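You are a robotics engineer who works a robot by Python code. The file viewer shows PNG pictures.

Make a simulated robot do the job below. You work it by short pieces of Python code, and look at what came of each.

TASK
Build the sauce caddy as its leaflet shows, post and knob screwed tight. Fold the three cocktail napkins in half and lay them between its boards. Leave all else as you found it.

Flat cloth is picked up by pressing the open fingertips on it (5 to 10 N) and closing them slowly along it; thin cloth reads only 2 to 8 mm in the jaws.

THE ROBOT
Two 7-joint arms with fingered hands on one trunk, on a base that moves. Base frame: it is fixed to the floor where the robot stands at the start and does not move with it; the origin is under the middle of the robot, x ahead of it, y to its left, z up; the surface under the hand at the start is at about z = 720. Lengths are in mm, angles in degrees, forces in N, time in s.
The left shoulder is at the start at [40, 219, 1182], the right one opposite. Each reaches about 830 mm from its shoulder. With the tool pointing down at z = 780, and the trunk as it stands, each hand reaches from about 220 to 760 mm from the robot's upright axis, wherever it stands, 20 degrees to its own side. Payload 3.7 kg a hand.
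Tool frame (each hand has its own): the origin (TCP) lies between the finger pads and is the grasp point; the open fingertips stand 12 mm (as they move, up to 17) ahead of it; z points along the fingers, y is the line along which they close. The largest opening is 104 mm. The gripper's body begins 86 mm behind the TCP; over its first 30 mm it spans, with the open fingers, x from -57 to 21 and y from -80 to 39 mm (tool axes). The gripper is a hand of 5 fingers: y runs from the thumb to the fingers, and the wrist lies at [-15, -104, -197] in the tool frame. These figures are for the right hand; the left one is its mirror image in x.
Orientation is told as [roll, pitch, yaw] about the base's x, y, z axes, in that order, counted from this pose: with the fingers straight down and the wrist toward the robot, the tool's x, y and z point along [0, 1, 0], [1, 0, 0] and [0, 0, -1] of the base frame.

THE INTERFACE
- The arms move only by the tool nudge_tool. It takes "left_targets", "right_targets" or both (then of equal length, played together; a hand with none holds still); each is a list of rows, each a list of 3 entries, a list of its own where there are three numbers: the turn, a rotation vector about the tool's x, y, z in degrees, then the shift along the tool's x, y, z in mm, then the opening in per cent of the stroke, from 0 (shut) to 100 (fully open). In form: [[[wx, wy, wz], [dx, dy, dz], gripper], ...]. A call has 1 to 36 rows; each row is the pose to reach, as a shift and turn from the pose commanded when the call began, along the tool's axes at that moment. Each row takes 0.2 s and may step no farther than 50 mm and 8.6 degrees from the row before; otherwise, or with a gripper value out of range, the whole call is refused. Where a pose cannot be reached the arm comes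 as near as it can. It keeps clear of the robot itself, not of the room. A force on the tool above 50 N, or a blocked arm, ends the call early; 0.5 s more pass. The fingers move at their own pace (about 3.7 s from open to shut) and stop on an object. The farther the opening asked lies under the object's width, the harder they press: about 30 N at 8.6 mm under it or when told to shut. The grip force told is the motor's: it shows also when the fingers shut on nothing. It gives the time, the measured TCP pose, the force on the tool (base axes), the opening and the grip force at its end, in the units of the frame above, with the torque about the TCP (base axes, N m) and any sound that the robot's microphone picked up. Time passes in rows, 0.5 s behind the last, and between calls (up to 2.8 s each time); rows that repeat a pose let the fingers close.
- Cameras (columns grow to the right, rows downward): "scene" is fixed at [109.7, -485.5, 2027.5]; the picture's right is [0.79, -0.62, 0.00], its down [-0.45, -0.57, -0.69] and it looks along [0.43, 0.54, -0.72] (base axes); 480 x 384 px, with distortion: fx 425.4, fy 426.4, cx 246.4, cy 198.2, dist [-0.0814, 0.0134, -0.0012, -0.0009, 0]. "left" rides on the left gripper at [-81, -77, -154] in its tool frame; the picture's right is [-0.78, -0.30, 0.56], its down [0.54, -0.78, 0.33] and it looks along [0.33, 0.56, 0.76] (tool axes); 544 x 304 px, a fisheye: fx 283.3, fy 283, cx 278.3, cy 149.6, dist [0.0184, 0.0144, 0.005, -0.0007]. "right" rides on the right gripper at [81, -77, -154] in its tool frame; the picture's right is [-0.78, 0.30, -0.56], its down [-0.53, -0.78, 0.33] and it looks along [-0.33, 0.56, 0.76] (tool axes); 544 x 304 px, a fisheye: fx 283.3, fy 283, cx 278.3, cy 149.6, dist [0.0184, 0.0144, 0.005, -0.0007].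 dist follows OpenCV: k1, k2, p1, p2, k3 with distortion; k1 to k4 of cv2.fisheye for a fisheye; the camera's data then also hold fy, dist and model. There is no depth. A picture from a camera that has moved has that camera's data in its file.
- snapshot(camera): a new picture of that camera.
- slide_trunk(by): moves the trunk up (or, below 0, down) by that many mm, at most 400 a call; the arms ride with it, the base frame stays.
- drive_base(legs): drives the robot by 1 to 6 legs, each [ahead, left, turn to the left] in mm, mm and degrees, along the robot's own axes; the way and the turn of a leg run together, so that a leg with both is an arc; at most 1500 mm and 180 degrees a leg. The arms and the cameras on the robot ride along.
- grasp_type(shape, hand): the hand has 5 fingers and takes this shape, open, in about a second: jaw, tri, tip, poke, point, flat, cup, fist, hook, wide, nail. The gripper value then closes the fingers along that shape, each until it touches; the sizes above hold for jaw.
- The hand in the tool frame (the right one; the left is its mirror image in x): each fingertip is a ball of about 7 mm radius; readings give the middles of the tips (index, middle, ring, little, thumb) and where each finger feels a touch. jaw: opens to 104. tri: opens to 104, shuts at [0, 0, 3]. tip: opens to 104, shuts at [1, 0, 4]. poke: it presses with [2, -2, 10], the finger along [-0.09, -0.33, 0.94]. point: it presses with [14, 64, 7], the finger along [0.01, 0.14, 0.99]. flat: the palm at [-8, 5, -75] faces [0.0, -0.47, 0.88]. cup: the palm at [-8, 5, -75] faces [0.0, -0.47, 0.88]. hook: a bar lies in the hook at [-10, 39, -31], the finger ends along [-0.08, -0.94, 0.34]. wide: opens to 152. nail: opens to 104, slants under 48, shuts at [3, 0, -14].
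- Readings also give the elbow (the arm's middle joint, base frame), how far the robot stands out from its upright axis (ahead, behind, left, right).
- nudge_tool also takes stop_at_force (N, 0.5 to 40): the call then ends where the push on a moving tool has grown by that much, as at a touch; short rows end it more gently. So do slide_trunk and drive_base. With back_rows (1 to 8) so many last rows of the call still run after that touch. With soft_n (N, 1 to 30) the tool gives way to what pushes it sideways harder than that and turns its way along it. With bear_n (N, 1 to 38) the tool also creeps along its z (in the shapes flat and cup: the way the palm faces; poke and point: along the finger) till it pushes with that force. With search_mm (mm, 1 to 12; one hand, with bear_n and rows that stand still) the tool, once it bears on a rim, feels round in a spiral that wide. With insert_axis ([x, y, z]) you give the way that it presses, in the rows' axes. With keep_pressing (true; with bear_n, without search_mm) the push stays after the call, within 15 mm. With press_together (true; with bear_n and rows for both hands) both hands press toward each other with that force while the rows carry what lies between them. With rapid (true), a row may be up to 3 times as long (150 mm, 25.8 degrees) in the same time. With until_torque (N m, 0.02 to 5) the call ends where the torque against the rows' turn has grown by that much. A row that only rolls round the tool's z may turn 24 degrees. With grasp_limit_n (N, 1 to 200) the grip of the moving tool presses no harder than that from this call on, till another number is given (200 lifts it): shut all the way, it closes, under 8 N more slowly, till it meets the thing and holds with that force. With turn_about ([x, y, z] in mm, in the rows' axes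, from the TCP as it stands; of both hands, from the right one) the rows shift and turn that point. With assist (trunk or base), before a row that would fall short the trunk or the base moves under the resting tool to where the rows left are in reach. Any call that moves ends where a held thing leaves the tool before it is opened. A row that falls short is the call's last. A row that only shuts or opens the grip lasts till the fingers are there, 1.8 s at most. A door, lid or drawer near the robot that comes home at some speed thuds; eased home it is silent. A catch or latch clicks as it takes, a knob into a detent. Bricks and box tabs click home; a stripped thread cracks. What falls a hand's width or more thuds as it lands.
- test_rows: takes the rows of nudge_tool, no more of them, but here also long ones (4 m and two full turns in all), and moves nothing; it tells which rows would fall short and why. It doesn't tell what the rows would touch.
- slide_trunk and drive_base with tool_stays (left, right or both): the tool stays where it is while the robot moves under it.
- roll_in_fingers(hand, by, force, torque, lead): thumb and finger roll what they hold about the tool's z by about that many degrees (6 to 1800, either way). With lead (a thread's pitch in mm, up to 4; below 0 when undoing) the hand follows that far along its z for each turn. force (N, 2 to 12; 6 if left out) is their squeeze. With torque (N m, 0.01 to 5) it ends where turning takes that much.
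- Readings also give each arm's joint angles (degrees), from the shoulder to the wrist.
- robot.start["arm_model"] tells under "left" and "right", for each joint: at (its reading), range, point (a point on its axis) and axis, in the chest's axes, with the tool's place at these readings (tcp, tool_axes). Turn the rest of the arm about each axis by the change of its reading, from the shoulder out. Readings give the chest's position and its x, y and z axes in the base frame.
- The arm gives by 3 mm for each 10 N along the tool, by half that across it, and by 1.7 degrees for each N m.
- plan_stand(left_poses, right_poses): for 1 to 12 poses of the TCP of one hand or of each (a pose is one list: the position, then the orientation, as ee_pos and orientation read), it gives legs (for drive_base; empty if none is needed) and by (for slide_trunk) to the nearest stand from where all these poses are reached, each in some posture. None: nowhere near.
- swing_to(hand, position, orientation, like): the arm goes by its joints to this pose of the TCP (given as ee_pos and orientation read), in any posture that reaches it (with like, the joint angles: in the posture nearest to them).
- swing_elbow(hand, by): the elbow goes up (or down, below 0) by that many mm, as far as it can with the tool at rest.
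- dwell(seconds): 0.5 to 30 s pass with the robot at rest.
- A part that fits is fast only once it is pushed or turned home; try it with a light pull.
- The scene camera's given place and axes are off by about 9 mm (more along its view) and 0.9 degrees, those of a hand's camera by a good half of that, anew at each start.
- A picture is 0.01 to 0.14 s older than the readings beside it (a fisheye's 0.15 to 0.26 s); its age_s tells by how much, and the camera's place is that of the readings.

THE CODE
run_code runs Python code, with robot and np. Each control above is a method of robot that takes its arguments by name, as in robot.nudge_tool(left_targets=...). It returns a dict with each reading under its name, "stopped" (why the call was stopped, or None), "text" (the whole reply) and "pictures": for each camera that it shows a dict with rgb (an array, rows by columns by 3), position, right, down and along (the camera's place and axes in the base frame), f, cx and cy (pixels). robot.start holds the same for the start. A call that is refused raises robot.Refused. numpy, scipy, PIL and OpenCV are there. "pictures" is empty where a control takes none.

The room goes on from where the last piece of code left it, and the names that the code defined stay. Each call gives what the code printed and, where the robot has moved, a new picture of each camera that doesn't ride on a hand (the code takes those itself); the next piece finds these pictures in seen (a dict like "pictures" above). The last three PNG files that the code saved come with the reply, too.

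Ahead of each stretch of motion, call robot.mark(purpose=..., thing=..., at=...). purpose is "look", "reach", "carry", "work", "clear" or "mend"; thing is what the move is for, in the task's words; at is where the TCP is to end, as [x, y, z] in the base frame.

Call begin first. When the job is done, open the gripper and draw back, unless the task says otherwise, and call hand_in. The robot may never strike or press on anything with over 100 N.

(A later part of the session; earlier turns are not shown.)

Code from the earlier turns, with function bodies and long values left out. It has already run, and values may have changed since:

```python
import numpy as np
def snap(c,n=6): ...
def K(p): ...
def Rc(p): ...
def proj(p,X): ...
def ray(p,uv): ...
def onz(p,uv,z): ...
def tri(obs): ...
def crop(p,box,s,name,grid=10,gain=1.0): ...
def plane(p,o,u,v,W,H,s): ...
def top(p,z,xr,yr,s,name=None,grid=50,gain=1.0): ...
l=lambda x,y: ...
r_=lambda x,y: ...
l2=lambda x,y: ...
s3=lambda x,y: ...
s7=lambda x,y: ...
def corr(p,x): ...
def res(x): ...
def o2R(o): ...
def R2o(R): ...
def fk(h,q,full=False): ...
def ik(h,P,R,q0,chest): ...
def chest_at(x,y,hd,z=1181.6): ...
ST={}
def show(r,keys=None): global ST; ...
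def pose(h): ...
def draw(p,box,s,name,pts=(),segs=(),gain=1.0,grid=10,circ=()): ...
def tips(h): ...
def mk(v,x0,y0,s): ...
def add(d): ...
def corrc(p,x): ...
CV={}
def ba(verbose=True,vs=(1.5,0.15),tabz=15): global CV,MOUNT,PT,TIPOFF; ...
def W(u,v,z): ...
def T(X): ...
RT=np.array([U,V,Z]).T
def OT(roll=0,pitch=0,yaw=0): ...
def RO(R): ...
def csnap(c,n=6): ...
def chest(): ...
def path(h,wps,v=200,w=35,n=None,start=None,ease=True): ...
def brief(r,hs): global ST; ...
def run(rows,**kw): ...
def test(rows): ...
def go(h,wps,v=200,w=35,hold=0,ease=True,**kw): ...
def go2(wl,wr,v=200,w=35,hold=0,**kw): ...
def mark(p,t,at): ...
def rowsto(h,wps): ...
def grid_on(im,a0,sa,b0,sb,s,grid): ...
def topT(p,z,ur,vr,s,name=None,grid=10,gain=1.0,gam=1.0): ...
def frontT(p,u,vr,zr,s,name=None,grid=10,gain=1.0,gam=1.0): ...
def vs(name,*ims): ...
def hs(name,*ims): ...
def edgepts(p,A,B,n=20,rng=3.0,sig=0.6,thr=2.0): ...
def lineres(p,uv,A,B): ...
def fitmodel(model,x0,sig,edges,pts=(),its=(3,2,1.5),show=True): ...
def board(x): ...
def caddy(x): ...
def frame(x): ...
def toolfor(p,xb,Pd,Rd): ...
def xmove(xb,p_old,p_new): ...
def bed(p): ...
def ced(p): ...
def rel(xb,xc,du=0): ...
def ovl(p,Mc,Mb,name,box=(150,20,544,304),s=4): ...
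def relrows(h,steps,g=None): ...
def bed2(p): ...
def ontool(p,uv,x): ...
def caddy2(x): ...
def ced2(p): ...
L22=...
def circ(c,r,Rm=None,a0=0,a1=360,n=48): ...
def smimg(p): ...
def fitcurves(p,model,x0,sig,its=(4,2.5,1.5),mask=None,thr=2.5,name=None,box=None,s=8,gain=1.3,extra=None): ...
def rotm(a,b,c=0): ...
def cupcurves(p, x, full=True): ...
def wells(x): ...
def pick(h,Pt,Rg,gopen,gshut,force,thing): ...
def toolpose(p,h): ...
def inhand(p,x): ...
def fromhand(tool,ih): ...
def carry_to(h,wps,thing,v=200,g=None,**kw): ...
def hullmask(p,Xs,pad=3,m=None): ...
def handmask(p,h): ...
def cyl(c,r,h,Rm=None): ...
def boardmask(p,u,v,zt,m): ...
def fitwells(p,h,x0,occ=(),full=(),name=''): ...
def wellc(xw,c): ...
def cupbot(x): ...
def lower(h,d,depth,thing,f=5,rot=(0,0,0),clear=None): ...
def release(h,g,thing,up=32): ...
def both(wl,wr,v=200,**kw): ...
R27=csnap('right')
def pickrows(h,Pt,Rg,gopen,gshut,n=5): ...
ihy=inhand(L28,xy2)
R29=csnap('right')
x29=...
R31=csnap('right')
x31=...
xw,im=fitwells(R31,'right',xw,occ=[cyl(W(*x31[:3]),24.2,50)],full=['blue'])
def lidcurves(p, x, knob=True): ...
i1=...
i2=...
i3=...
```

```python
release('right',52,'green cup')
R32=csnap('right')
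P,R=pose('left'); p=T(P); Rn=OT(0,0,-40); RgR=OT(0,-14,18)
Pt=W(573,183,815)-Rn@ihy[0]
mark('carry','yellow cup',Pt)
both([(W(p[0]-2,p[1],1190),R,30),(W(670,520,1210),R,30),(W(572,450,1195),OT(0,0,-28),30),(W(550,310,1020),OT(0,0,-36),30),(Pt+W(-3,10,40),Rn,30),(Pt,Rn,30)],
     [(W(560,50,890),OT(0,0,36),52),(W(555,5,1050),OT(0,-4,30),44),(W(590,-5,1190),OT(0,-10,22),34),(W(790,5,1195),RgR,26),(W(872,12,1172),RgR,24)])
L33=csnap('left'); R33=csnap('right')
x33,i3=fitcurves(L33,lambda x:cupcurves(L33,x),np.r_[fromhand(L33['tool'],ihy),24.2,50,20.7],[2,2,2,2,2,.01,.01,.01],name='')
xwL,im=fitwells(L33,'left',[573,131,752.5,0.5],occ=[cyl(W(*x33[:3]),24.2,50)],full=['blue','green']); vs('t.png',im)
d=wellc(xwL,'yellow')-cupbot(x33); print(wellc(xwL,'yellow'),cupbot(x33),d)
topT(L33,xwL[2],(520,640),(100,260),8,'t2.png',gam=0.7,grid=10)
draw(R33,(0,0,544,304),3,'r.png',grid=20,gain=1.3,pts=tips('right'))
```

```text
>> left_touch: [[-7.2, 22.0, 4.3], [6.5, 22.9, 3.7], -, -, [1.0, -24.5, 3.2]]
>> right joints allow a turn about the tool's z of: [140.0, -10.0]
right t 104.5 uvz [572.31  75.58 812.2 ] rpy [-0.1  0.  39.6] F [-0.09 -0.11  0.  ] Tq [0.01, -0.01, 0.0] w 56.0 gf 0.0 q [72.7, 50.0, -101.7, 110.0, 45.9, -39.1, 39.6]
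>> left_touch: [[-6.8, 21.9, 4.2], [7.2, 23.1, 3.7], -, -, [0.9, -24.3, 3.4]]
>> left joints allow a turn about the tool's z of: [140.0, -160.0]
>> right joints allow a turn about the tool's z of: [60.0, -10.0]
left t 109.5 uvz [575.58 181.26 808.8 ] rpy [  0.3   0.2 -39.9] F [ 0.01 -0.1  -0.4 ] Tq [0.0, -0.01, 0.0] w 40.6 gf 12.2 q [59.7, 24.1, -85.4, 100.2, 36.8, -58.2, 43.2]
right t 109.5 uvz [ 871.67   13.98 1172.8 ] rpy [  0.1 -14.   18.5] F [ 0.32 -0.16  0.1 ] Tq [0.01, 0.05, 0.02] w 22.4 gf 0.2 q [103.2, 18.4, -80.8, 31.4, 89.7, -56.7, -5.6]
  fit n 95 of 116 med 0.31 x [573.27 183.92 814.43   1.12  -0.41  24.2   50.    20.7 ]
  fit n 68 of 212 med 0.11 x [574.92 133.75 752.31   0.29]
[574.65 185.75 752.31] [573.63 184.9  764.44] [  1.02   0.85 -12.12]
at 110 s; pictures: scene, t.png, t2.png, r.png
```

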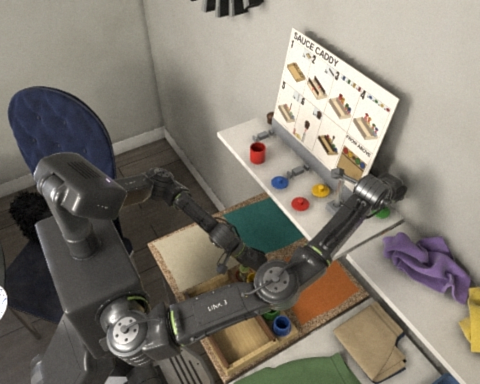

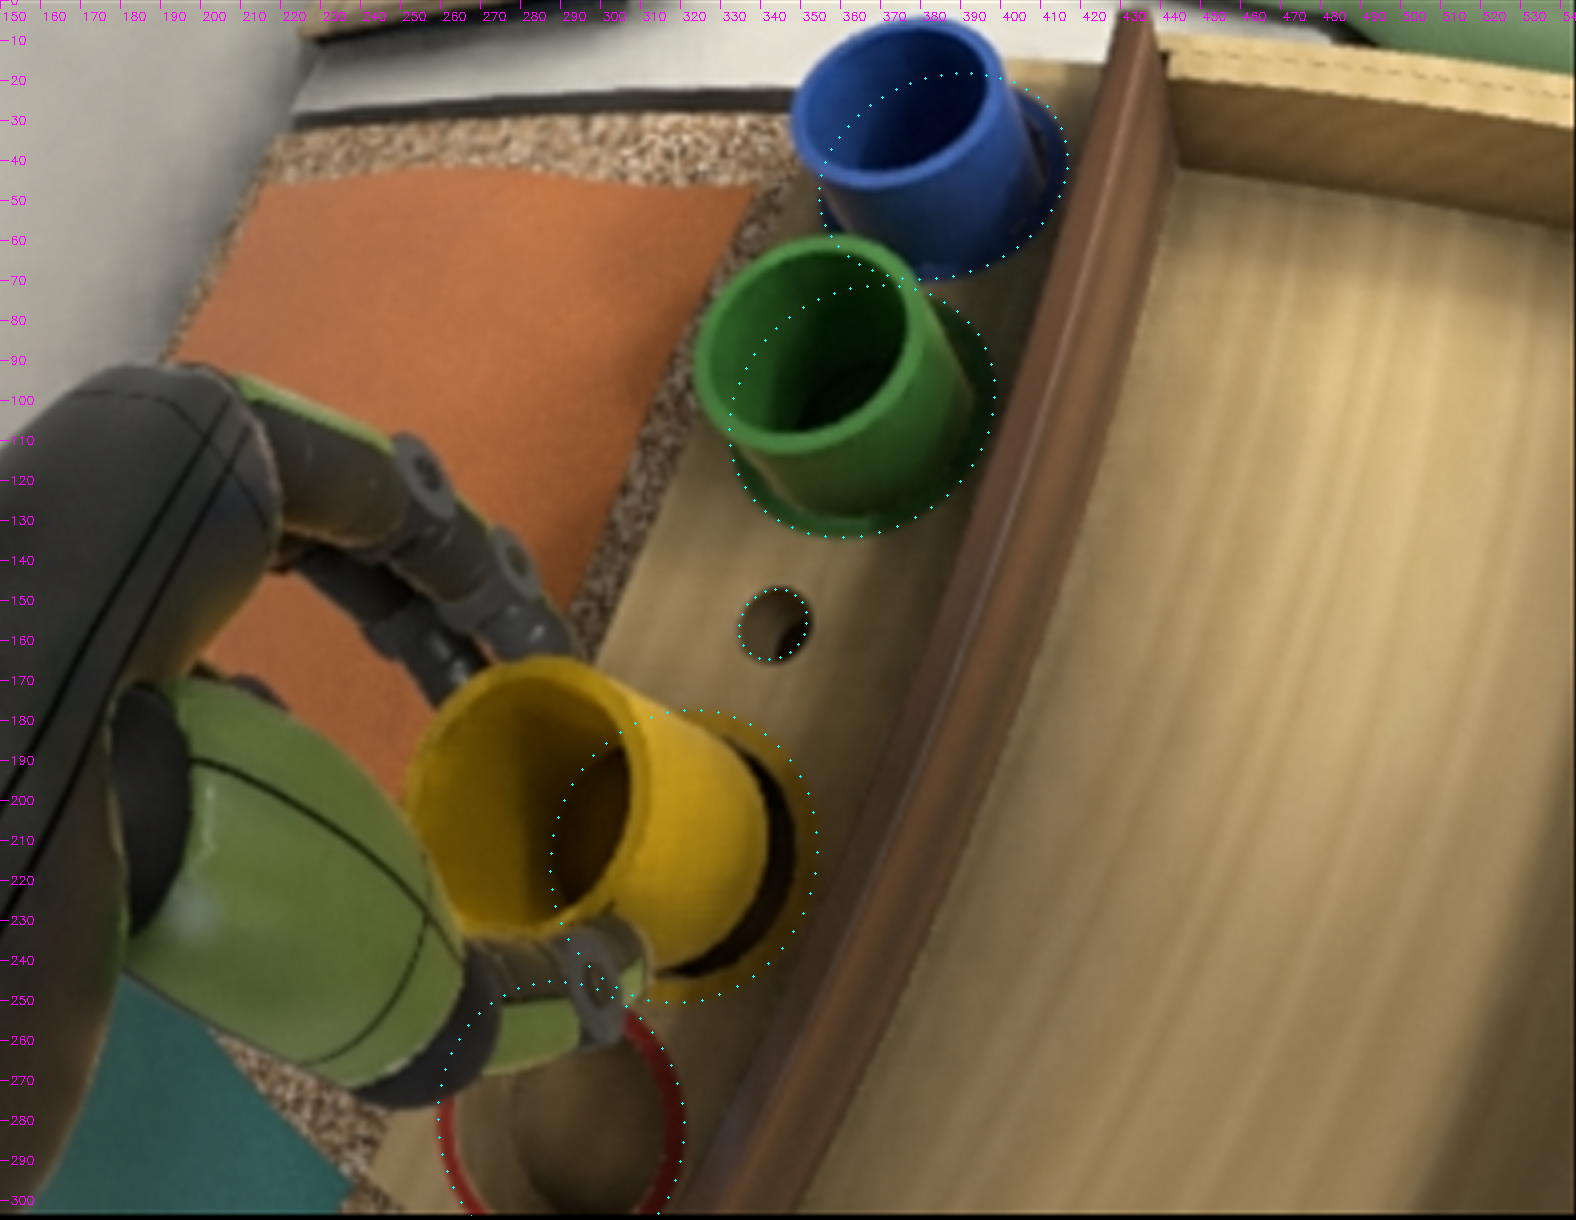

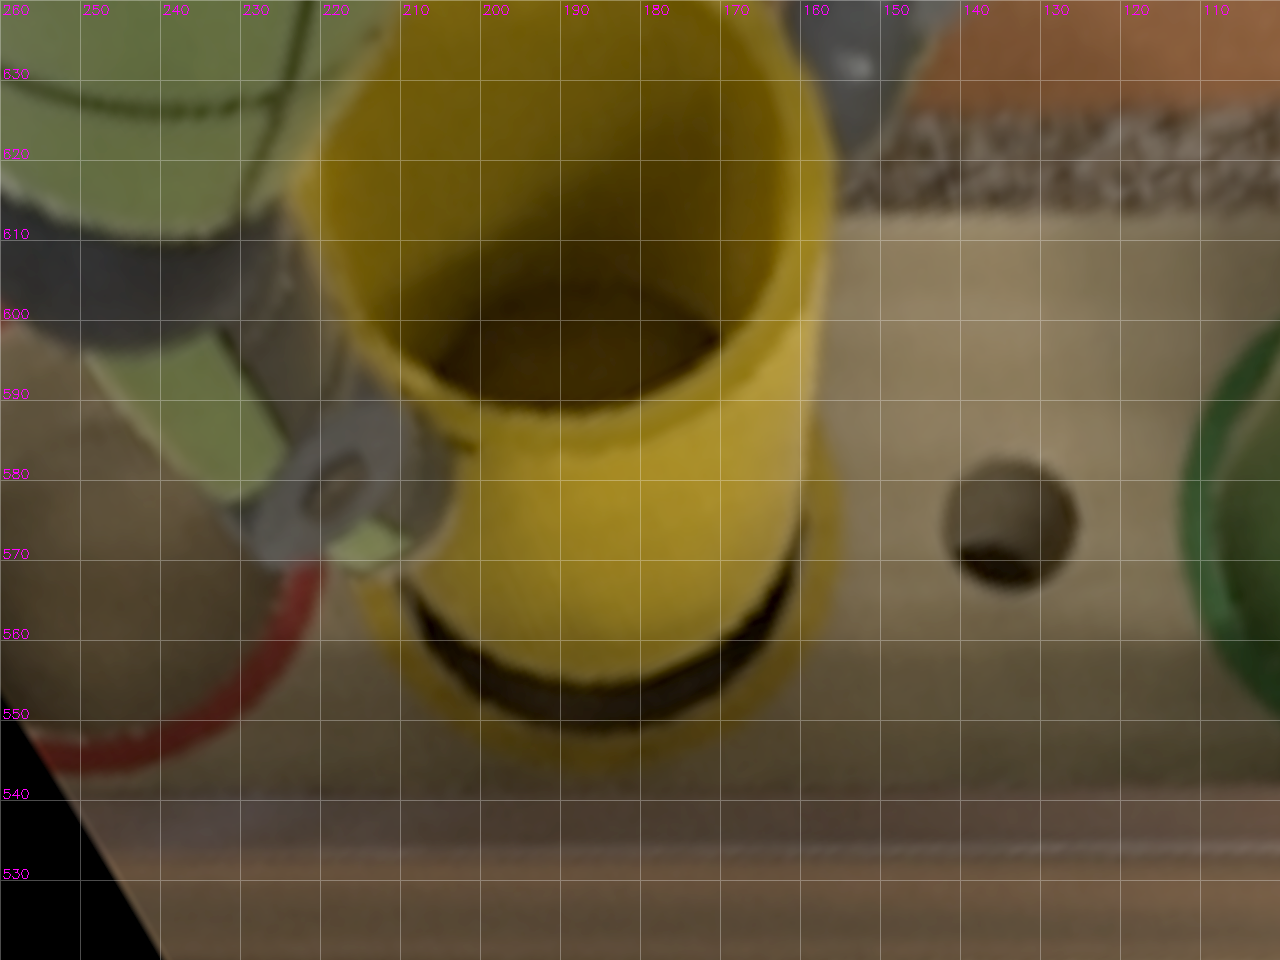

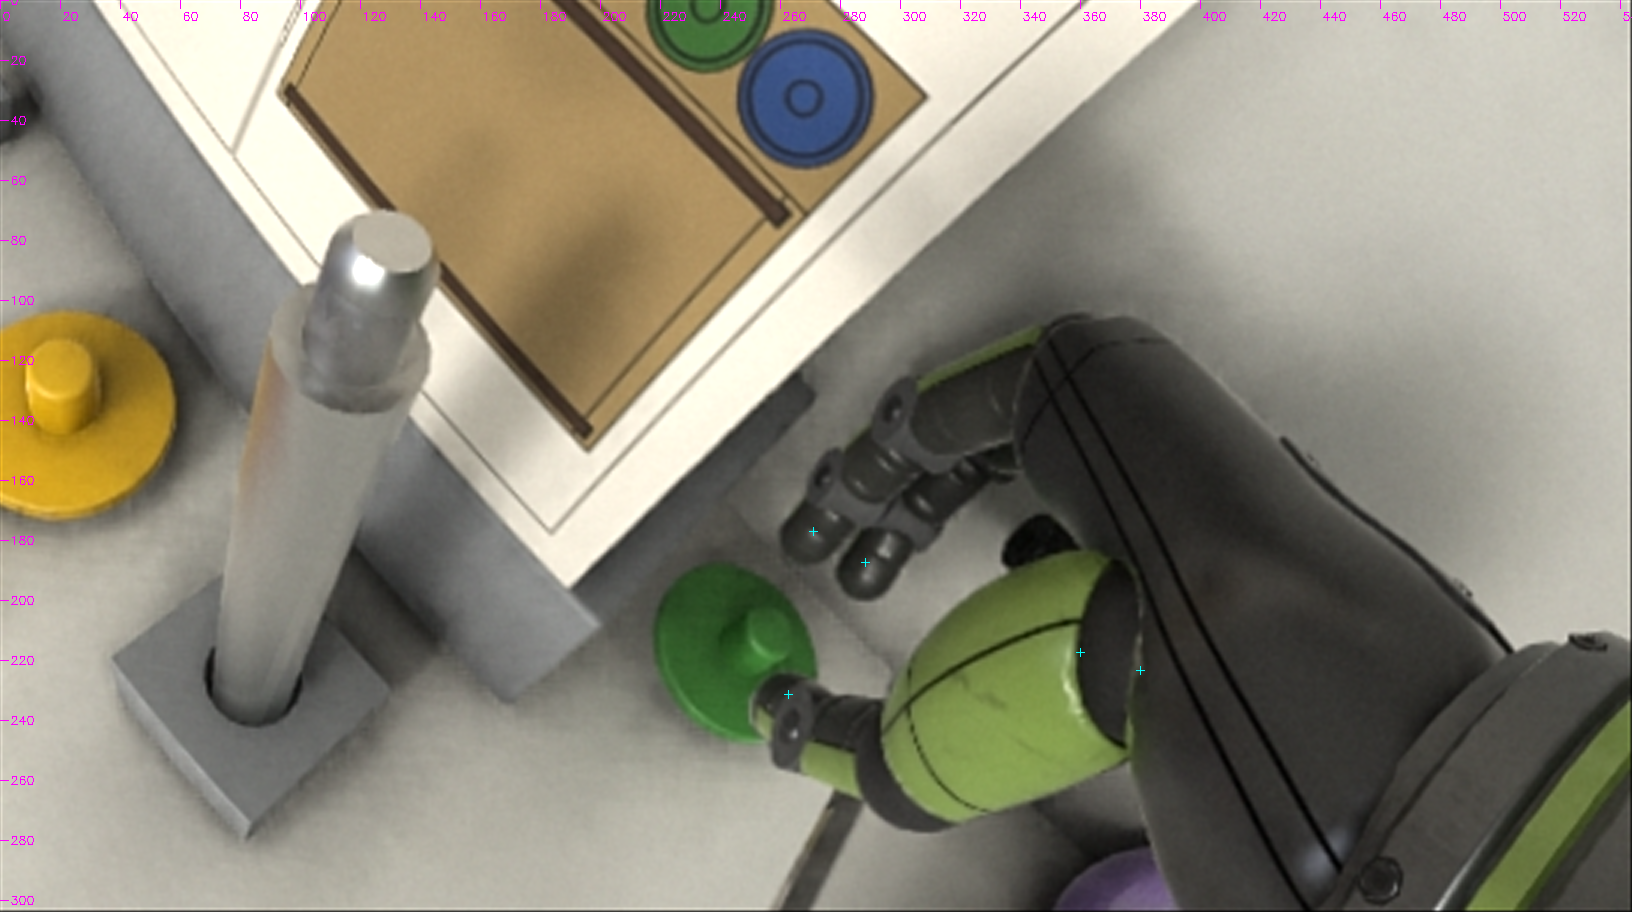

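```python
lower('left',[d[0]-0.7,d[1],0],30,'yellow cup',clear=10)
L34=csnap('left')
x34,i1=fitcurves(L34,lambda x:cupcurves(L34,x)[:2],np.r_[fromhand(L34['tool'],inhand(L33,x33)),24.2,50,20.7],[2,2,2,1,1,.01,.01,.01],name='')
LID=[25.7,3.7,7.9,13.5]
xlg,i2=fitcurves(R33,lambda x:lidcurves(R33,x),[887,14.5,1129,0,0]+LID,[3,3,2,.1,.1,.01,.01,.01,.01],its=(6,3,1.5),name='',thr=1.2,mask=handmask(R33,'right'))
hs('t.png',i1,i2)
topT(R33,1120,(800,960),(-60,120),6,'t2.png',grid=10,gam=.7)
print(onz(R33,(722/3,498/3),1120)@RT)
```

```text
>> left_touch: [[-7.6, 20.9, 3.2], [8.6, 22.3, 3.8], -, -, [1.4, -26.2, 3.1]]
>> left joints allow a turn about the tool's z of: [130.0, -90.0]
>> stopped in row 6 (left hand): the force on the tool changed by as much as was asked; the commanded pose now lies on the row's line, as far along as the tool got
left t 111.2 uvz [575.33 181.73 796.6 ] rpy [  0.3   0.3 -39.9] F [-0.44 -0.55 -0.2 ] Tq [0.07, 0.01, 0.03] w 41.0 gf 12.7 q [58.4, 23.9, -85.6, 98.9, 35.6, -57.1, 43.0]
  fit n 61 of 78 med 0.24 x [572.77 185.06 802.81  -0.81   0.35  24.2   50.    20.7 ]
  fit n 60 of 80 med 0.22 x [ 883.96   13.7  1127.92    0.04   -0.02   25.7     3.7     7.9    13.5 ]
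[[ 927.55   45.28 1120.  ]]
at 111 s; pictures: scene, t.png, t2.png
```

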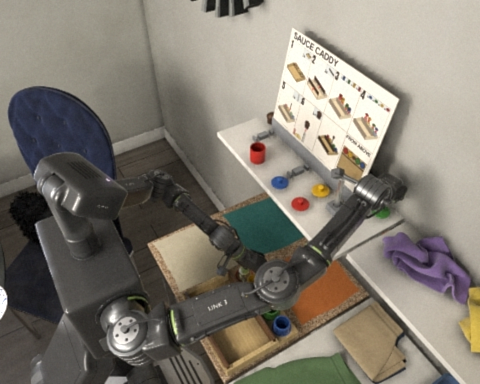

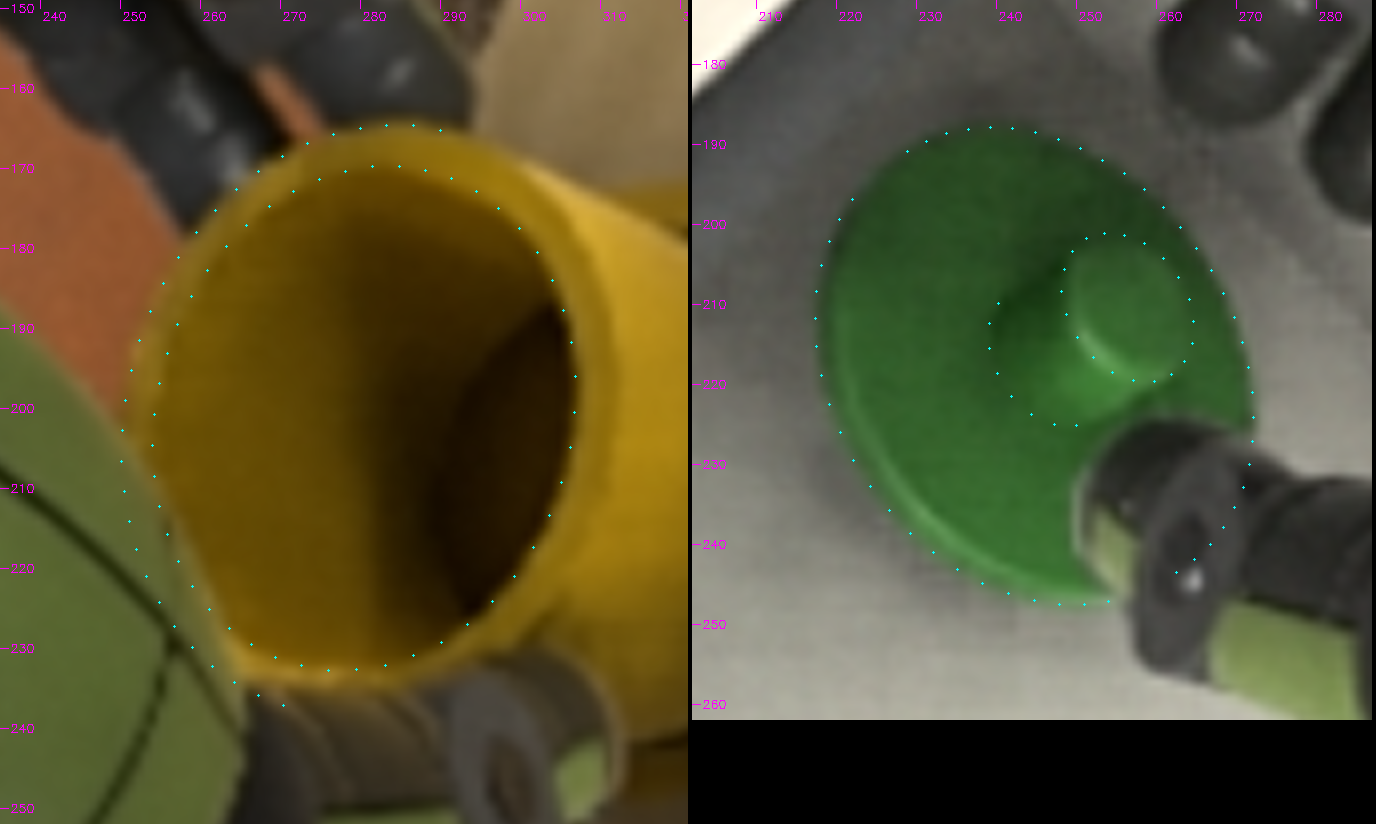

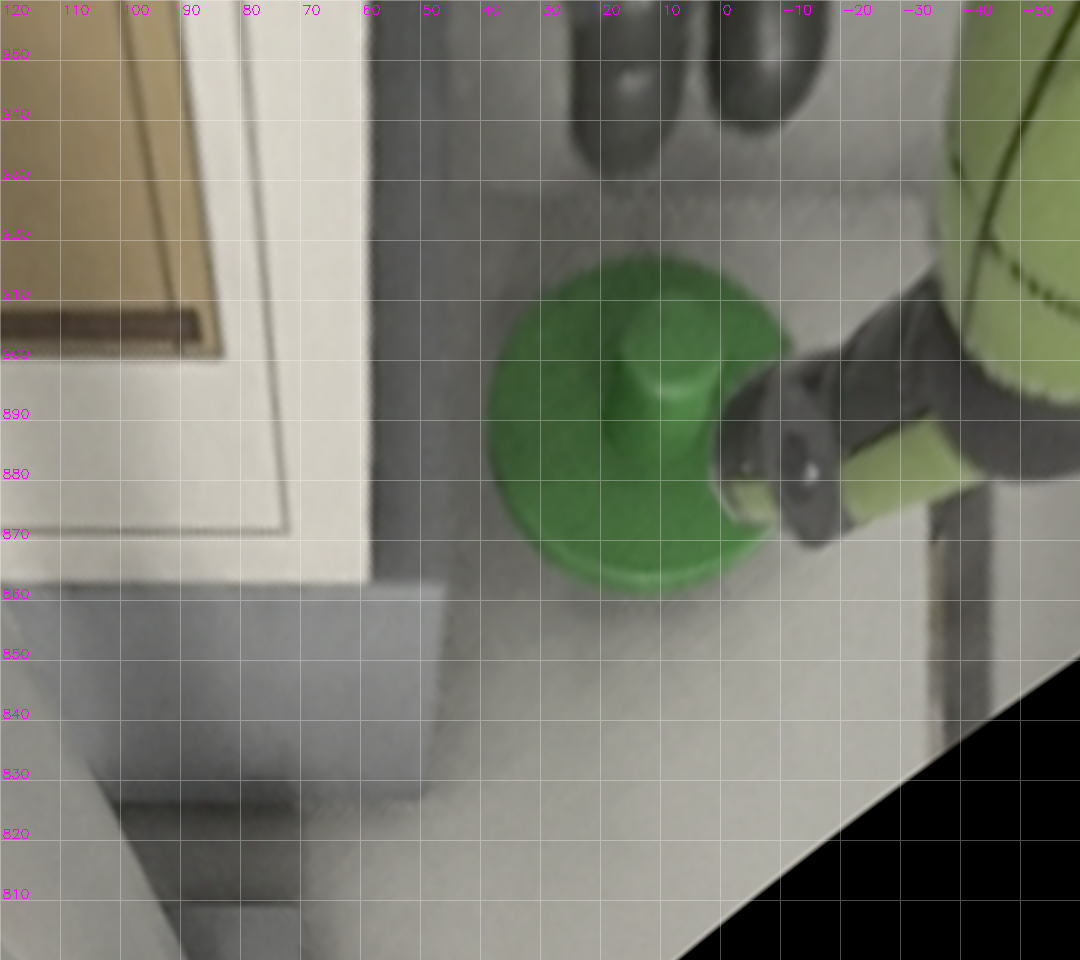

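```python
x34b,i1=fitcurves(L34,lambda x:cupcurves(L34,x),x34,[2,2,2,2,2,.01,.01,.01],name='',gain=1.5)
xwL,im=fitwells(L34,'left',xwL,occ=[cyl(W(*x34b[:3]),24.2,50)],full=['blue','green'])
print(cupbot(x34b),wellc(xwL,'yellow'))
topT(L34,xwL[2],(530,610),(115,235),12,'t.png',gam=0.6,grid=5)
```

```text
fit n 91 of 116 med 0.26 x [573.11 185.09 802.41  -0.74  -0.37  24.2   50.    20.7 ]
  fit n 47 of 212 med 0.19 x [573.96 132.35 752.61   0.44]
[573.43 184.44 752.42] [573.56 184.35 752.61]
at 111 s; pictures: t.png
```

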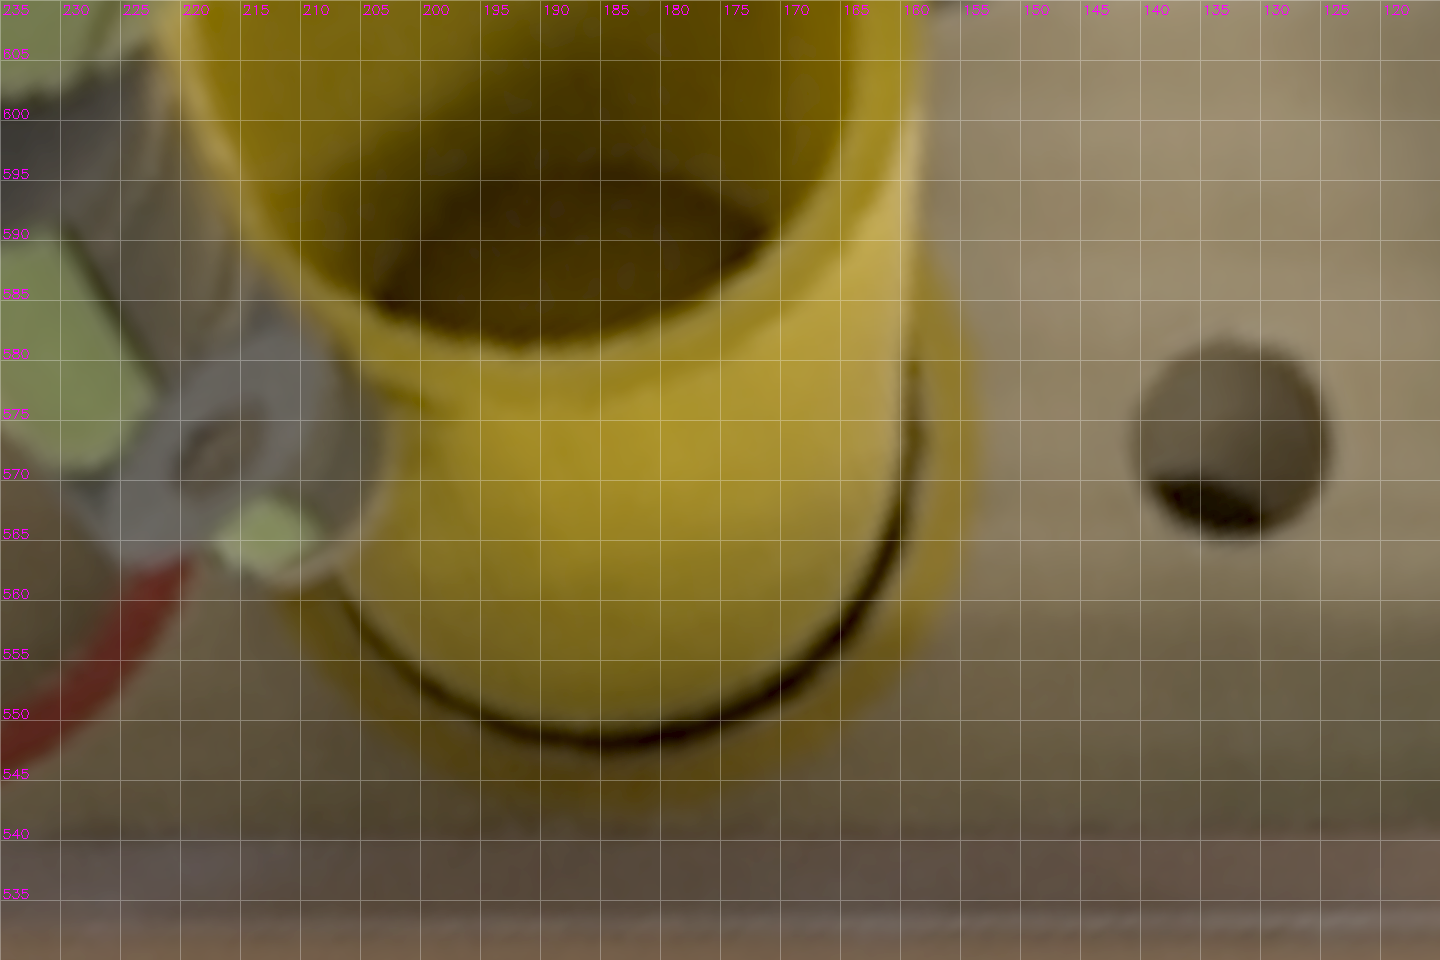

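```python
lower('left',[-0.9,-0.7,0],21,'yellow cup',clear=1)
L35=csnap('left')
x35,i1=fitcurves(L35,lambda x:cupcurves(L35,x)[:2],np.r_[fromhand(L35['tool'],inhand(L33,x33)),24.2,50,20.7],[2,2,2,1,1,.01,.01,.01],name='')
xwL,im=fitwells(L35,'left',xwL,occ=[cyl(W(*x35[:3]),24.2,50)],full=['blue','green']); vs('t.png',im)
```

```text
>> left_touch: [[-7.6, 21.0, 3.3], [7.9, 22.2, 3.9], -, -, [0.9, -26.3, 2.4]]
>> left joints allow a turn about the tool's z of: [120.0, -100.0]
>> stopped in row 7 (left hand): the force on the tool changed by as much as was asked; the commanded pose now lies on the row's line, as far along as the tool got
left t 113.3 uvz [575.41 181.04 779.3 ] rpy [  0.3   0.3 -39.9] F [-0.4  -0.05  1.3 ] Tq [0.02, 0.01, 0.01] w 41.3 gf 12.4 q [56.6, 23.2, -86.0, 96.7, 34.0, -55.2, 42.5]
  fit n 59 of 78 med 0.22 x [572.63 184.05 785.21   0.45  -0.5   24.2   50.    20.7 ]
  fit n 40 of 212 med 0.23 x [573.2  132.45 753.32   0.46]
at 113 s; pictures: scene, t.png
```

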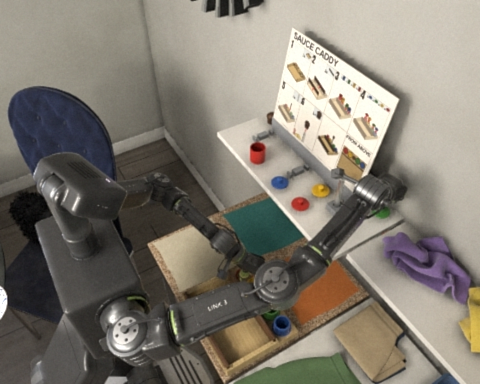

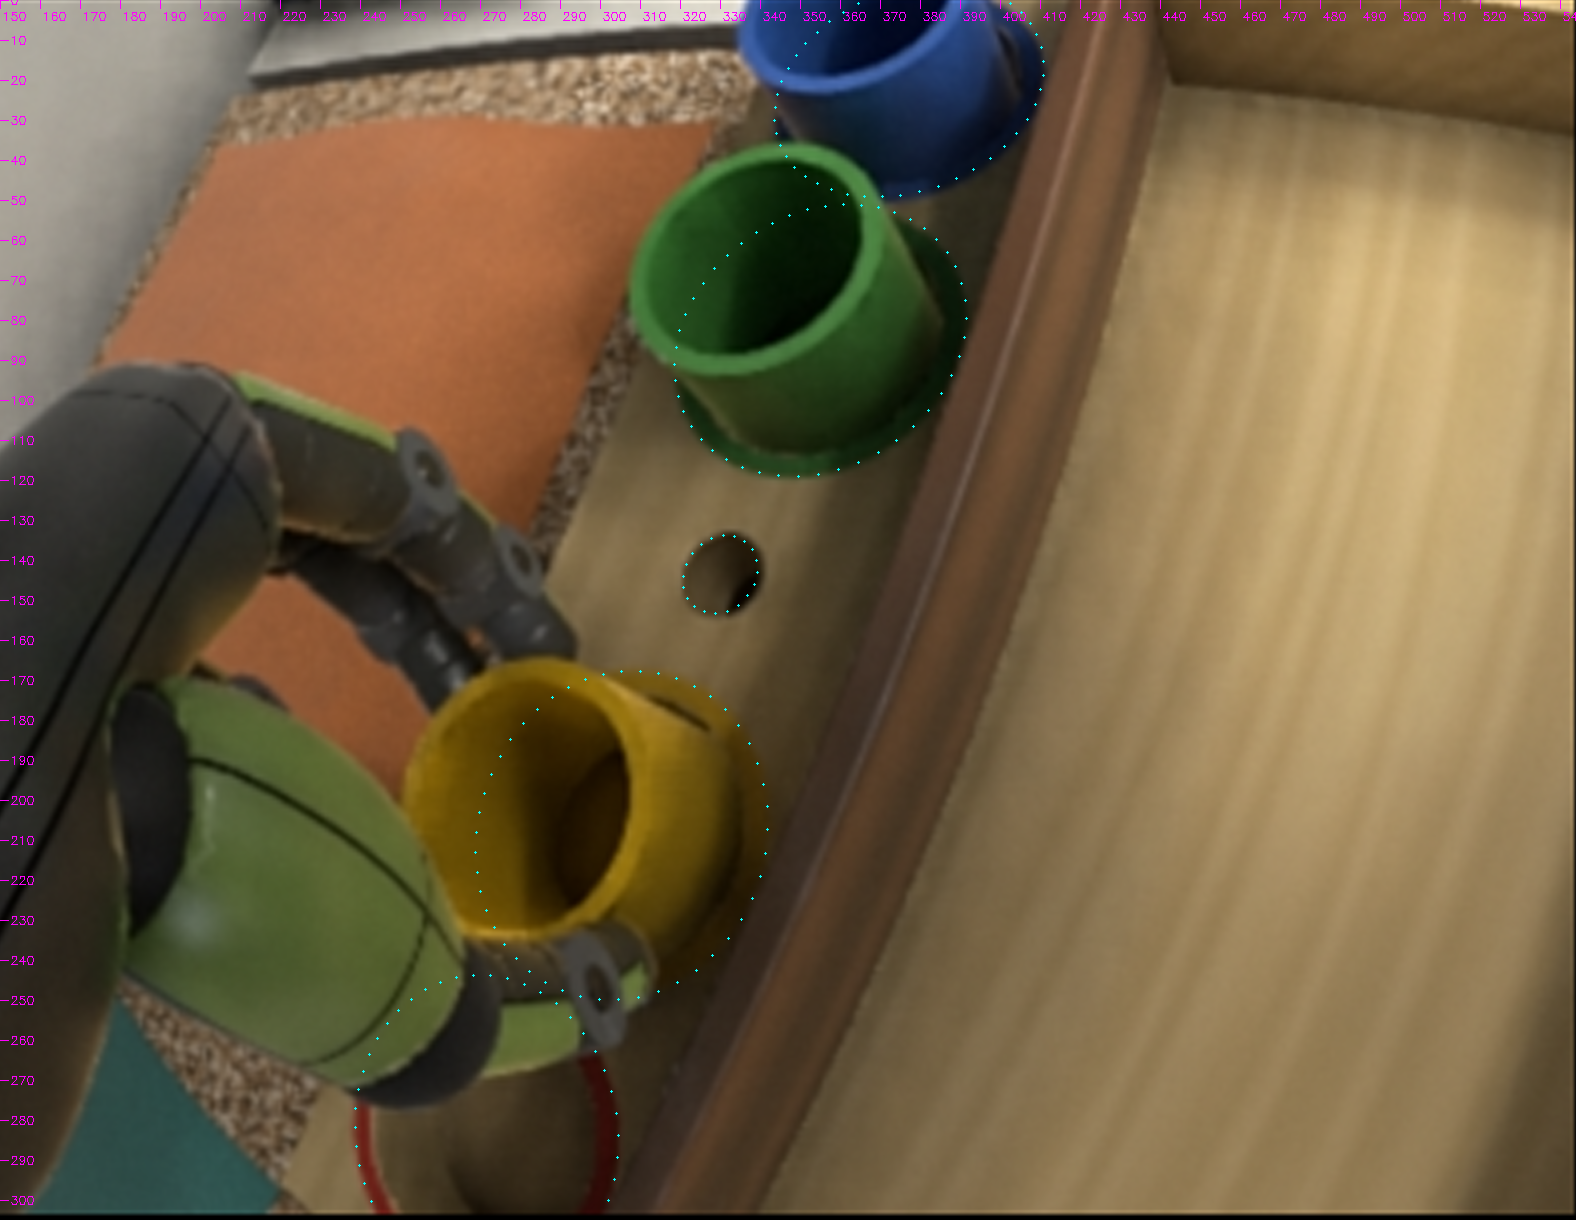

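```python
release('left',53,'yellow cup')
RgL=OT(0,0,-25); Pt=W(709,389,1203); mark('reach','red cup',Pt)
go('left',[(W(560,215,880),OT(0,0,-38),62),(W(550,300,1030),OT(0,0,-32),66),(W(580,365,1200),RgL,66),(W(660,385,1220),RgL,66),(Pt,RgL,66)])
L36=csnap('left')
xr,i1=fitcurves(L36,lambda x:cupcurves(L36,x),[708.3,390,1174,0,0,24.2,50,20.7],[3,3,1,.3,.3,.01,.01,.01],its=(6,3,1.5),name='')
RgR=OT(0,-10,18); PR=W(xlg[0],xlg[1],1140.7)-RgR[:,1]*1.0
mark('reach','green lid',PR)
go('right',[(PR+W(-2,0,16),RgR,22),(PR,RgR,22)],v=60,stop_at_force=2.5)
R37=csnap('right'); print(ST['right_fingertips'])
xlg2,i2=fitcurves(R37,lambda x:lidcurves(R37,x),xlg,[3,3,2,.1,.1,.01,.01,.01,.01],its=(5,3,1.5),name='',thr=1.2,mask=handmask(R37,'right'))
draw(R37,(140,80,400,304),6,'r.png',grid=20,gain=1.4,pts=tips('right')); hs('t.png',i1,i2)
```

```text
>> left joints allow a turn about the tool's z of: [140.0, -160.0]
left t 115.1 uvz [574.94 182.49 811.1 ] rpy [  0.3   0.2 -39.9] F [-0.06 -0.31 -0.2 ] Tq [0.01, -0.03, 0.01] w 56.6 gf 0.1 q [59.0, 24.3, -84.3, 100.7, 36.7, -59.0, 42.5]
>> left joints allow a turn about the tool's z of: [60.0, -110.0]
left t 119.5 uvz [ 709.33  389.51 1202.  ] rpy [ -0.1  -0.2 -25.1] F [-0.09 -0.11  0.  ] Tq [-0.01, -0.01, 0.01] w 64.0 gf 0.2 q [99.3, 34.3, -61.3, 74.0, 78.8, -88.4, 13.0]
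  fit n 111 of 116 med 0.15 x [ 706.55  387.57 1174.73    0.26   -0.41   24.2    50.     20.7 ]
>> right hand out of reach, approached as far as the arm can: row 2 (row 2: the arm is stretched; short by 4.0 mm and 1.0 degrees)
>> right joints allow a turn about the tool's z of: [0.0, 0.0]
right t 120.7 uvz [ 878.58   14.28 1164.5 ] rpy [  0.  -11.3  18.1] F [ 0.21 -0.08  0.2 ] Tq [0.0, 0.05, 0.0] w 21.1 gf 0.0 q [104.8, 7.7, -84.3, 9.5, 98.7, -59.1, -18.0]
[[8.9, 17.7, 3.3], [-8.3, 18.0, 3.8], [-24.7, -7.5, -55.9], [-36.3, -7.3, -61.8], [-0.8, -18.5, 3.1]]
  fit n 47 of 80 med 0.19 x [ 885.05   12.49 1128.21    0.06   -0.04   25.7     3.7     7.9    13.5 ]
at 121 s; pictures: scene, r.png, t.png
```

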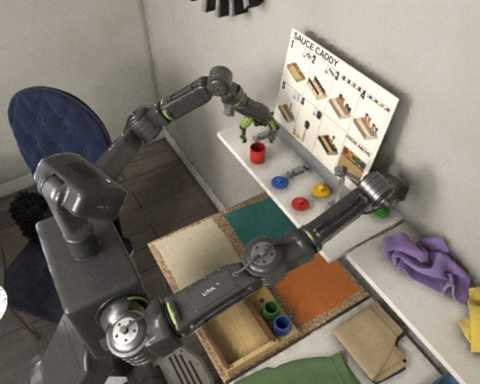

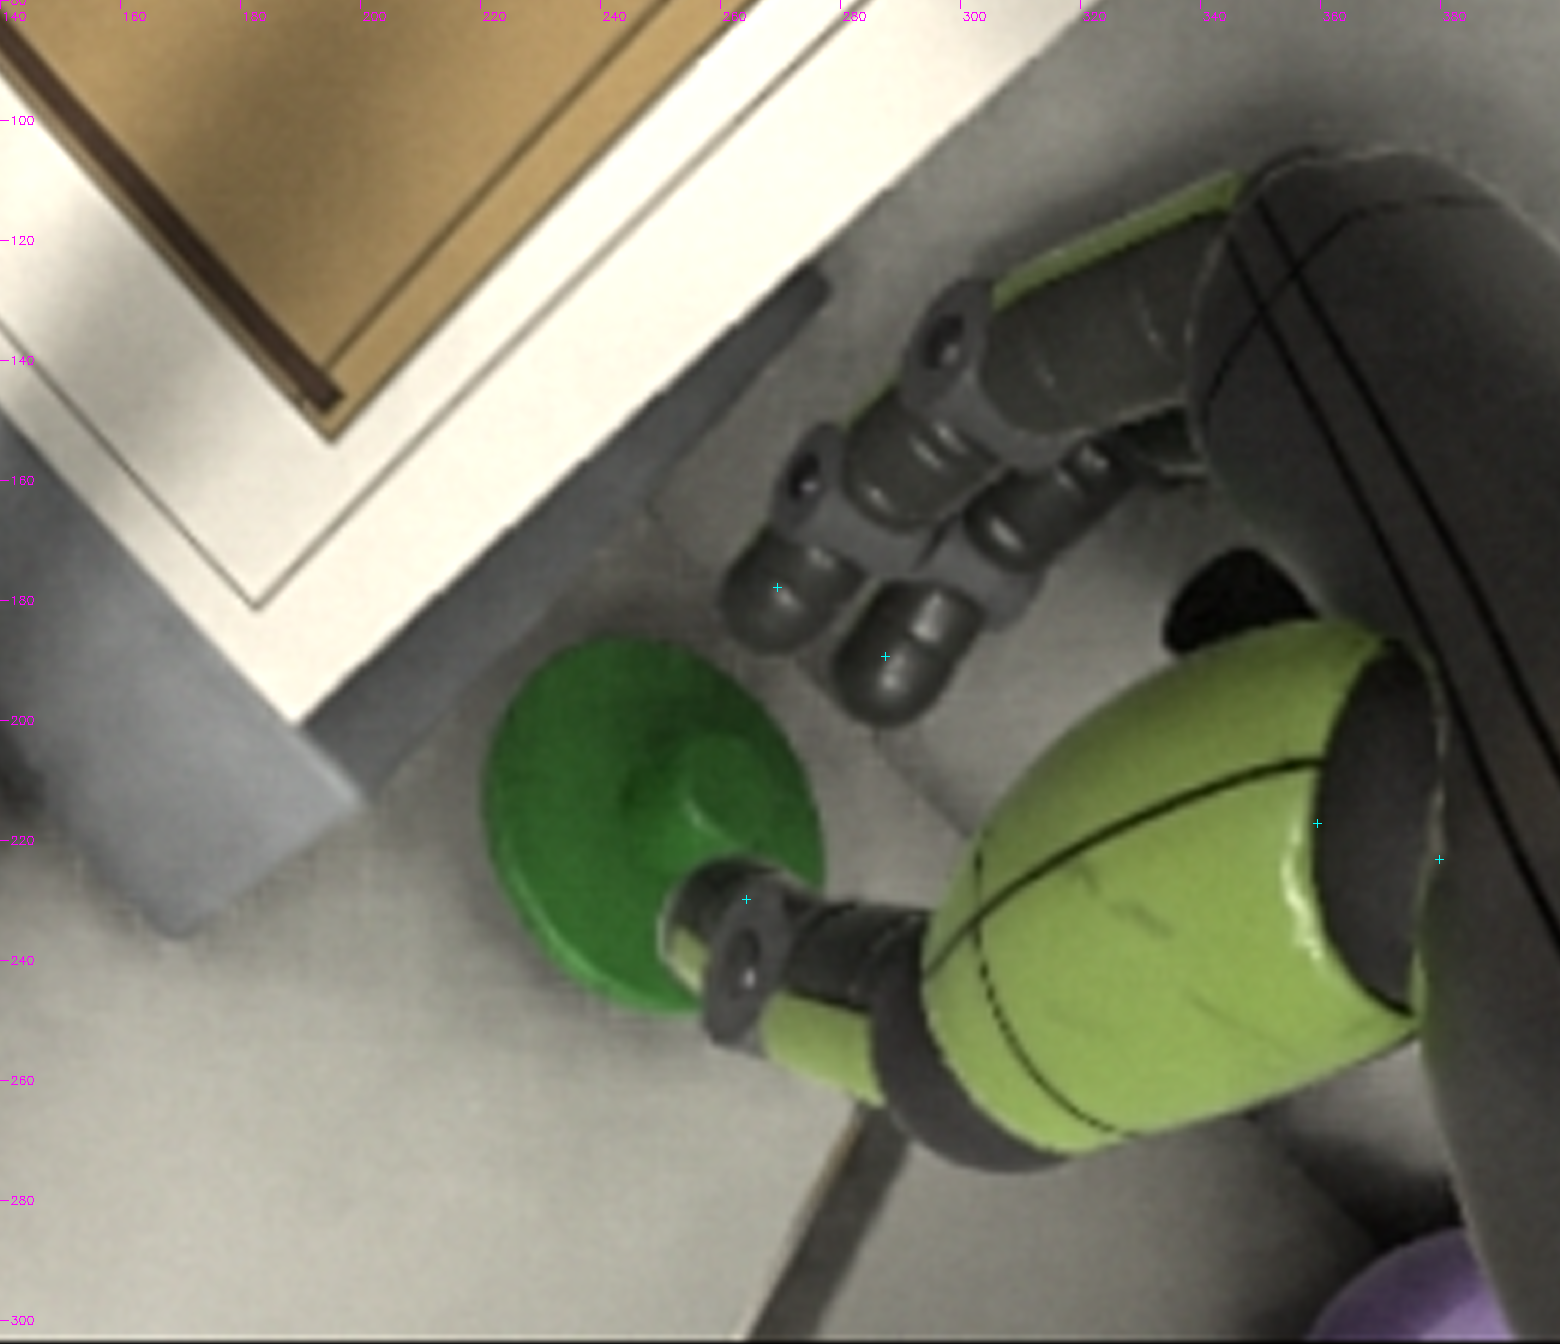

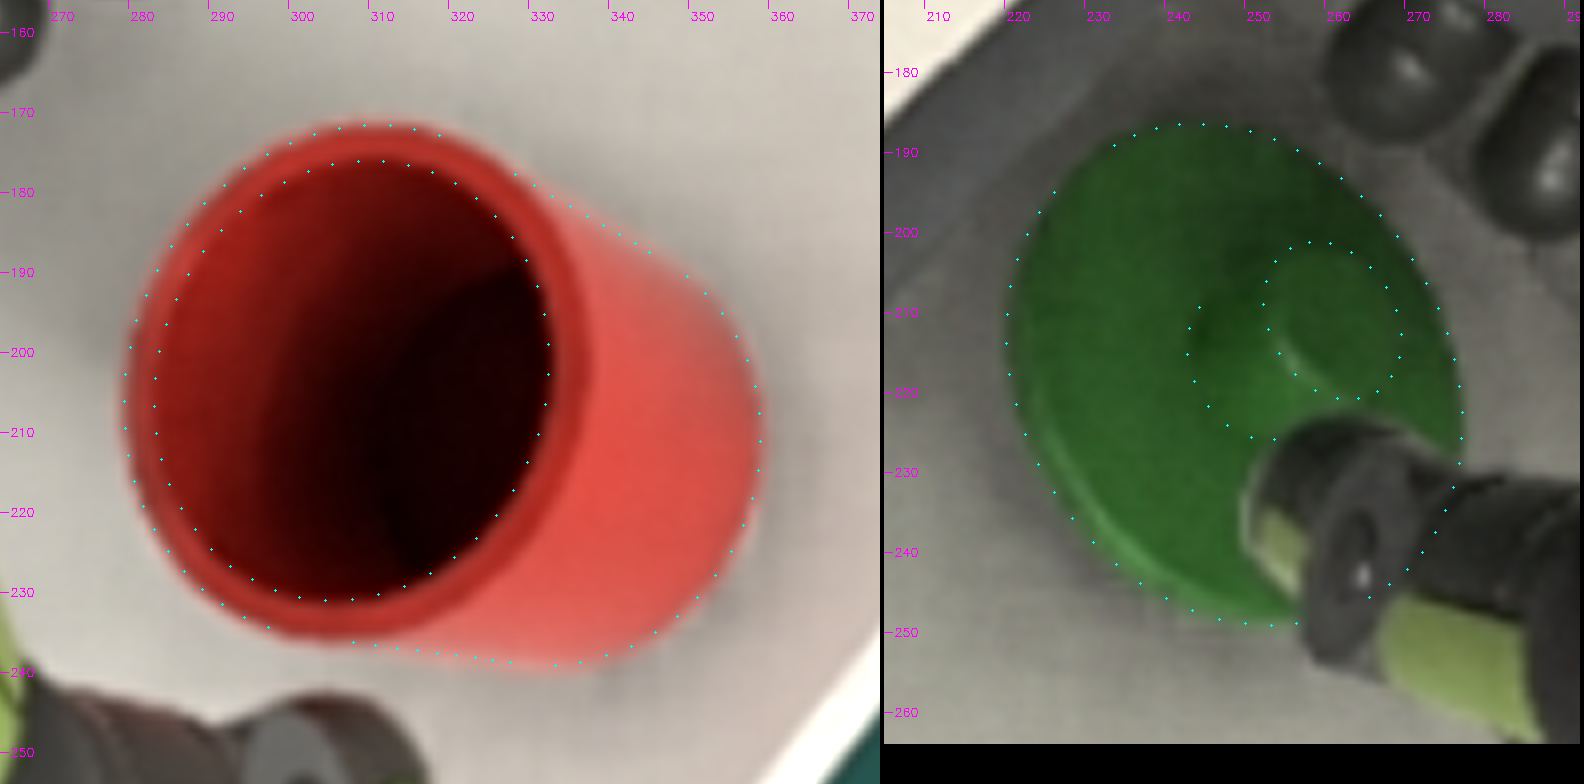

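```python
mark('reach','green lid',pose('right')[0])
r=robot.drive_base(legs=[[62,35,0]],tool_stays='both'); brief(r,['left','right']); print(ST['robot x, y, heading'],ST['chest position'])
L38=csnap('left'); R38=csnap('right')
xr,i1=fitcurves(L38,lambda x:cupcurves(L38,x),xr,[3,3,1,.3,.3,.01,.01,.01],its=(7,4,2,1.5),name='')
xlg,i2=fitcurves(R38,lambda x:lidcurves(R38,x),xlg2,[3,3,2,.1,.1,.01,.01,.01,.01],its=(7,4,2,1.5),name='',thr=1.2,mask=handmask(R38,'right'))
hs('t.png',i1,i2)
```

```text
left t 123.2 uvz [ 709.29  389.   1201.5 ] rpy [ -0.1  -0.1 -25.2] F [ 0.13 -0.29  0.  ] Tq [0.03, 0.01, 0.02] w 64.0 gf 0.0 q [98.5, 37.3, -59.8, 91.0, 79.7, -92.2, 26.6]
right t 123.2 uvz [ 876.48   13.33 1162.9 ] rpy [  0.1 -11.2  18.1] F [0.1  0.01 0.  ] Tq [0.0, 0.02, 0.0] w 21.1 gf 0.0 q [103.2, 34.9, -82.8, 58.3, 86.2, -60.1, 7.0]
[204.8, 218.2, -6.4] [206.9, 218.7, 1181.1]
  fit n 111 of 116 med 0.11 x [ 708.19  388.22 1173.95    0.27   -0.33   24.2    50.     20.7 ]
  fit n 53 of 80 med 0.19 x [ 886.02   13.31 1127.98    0.09   -0.05   25.7     3.7     7.9    13.5 ]
at 123 s; pictures: scene, t.png
```

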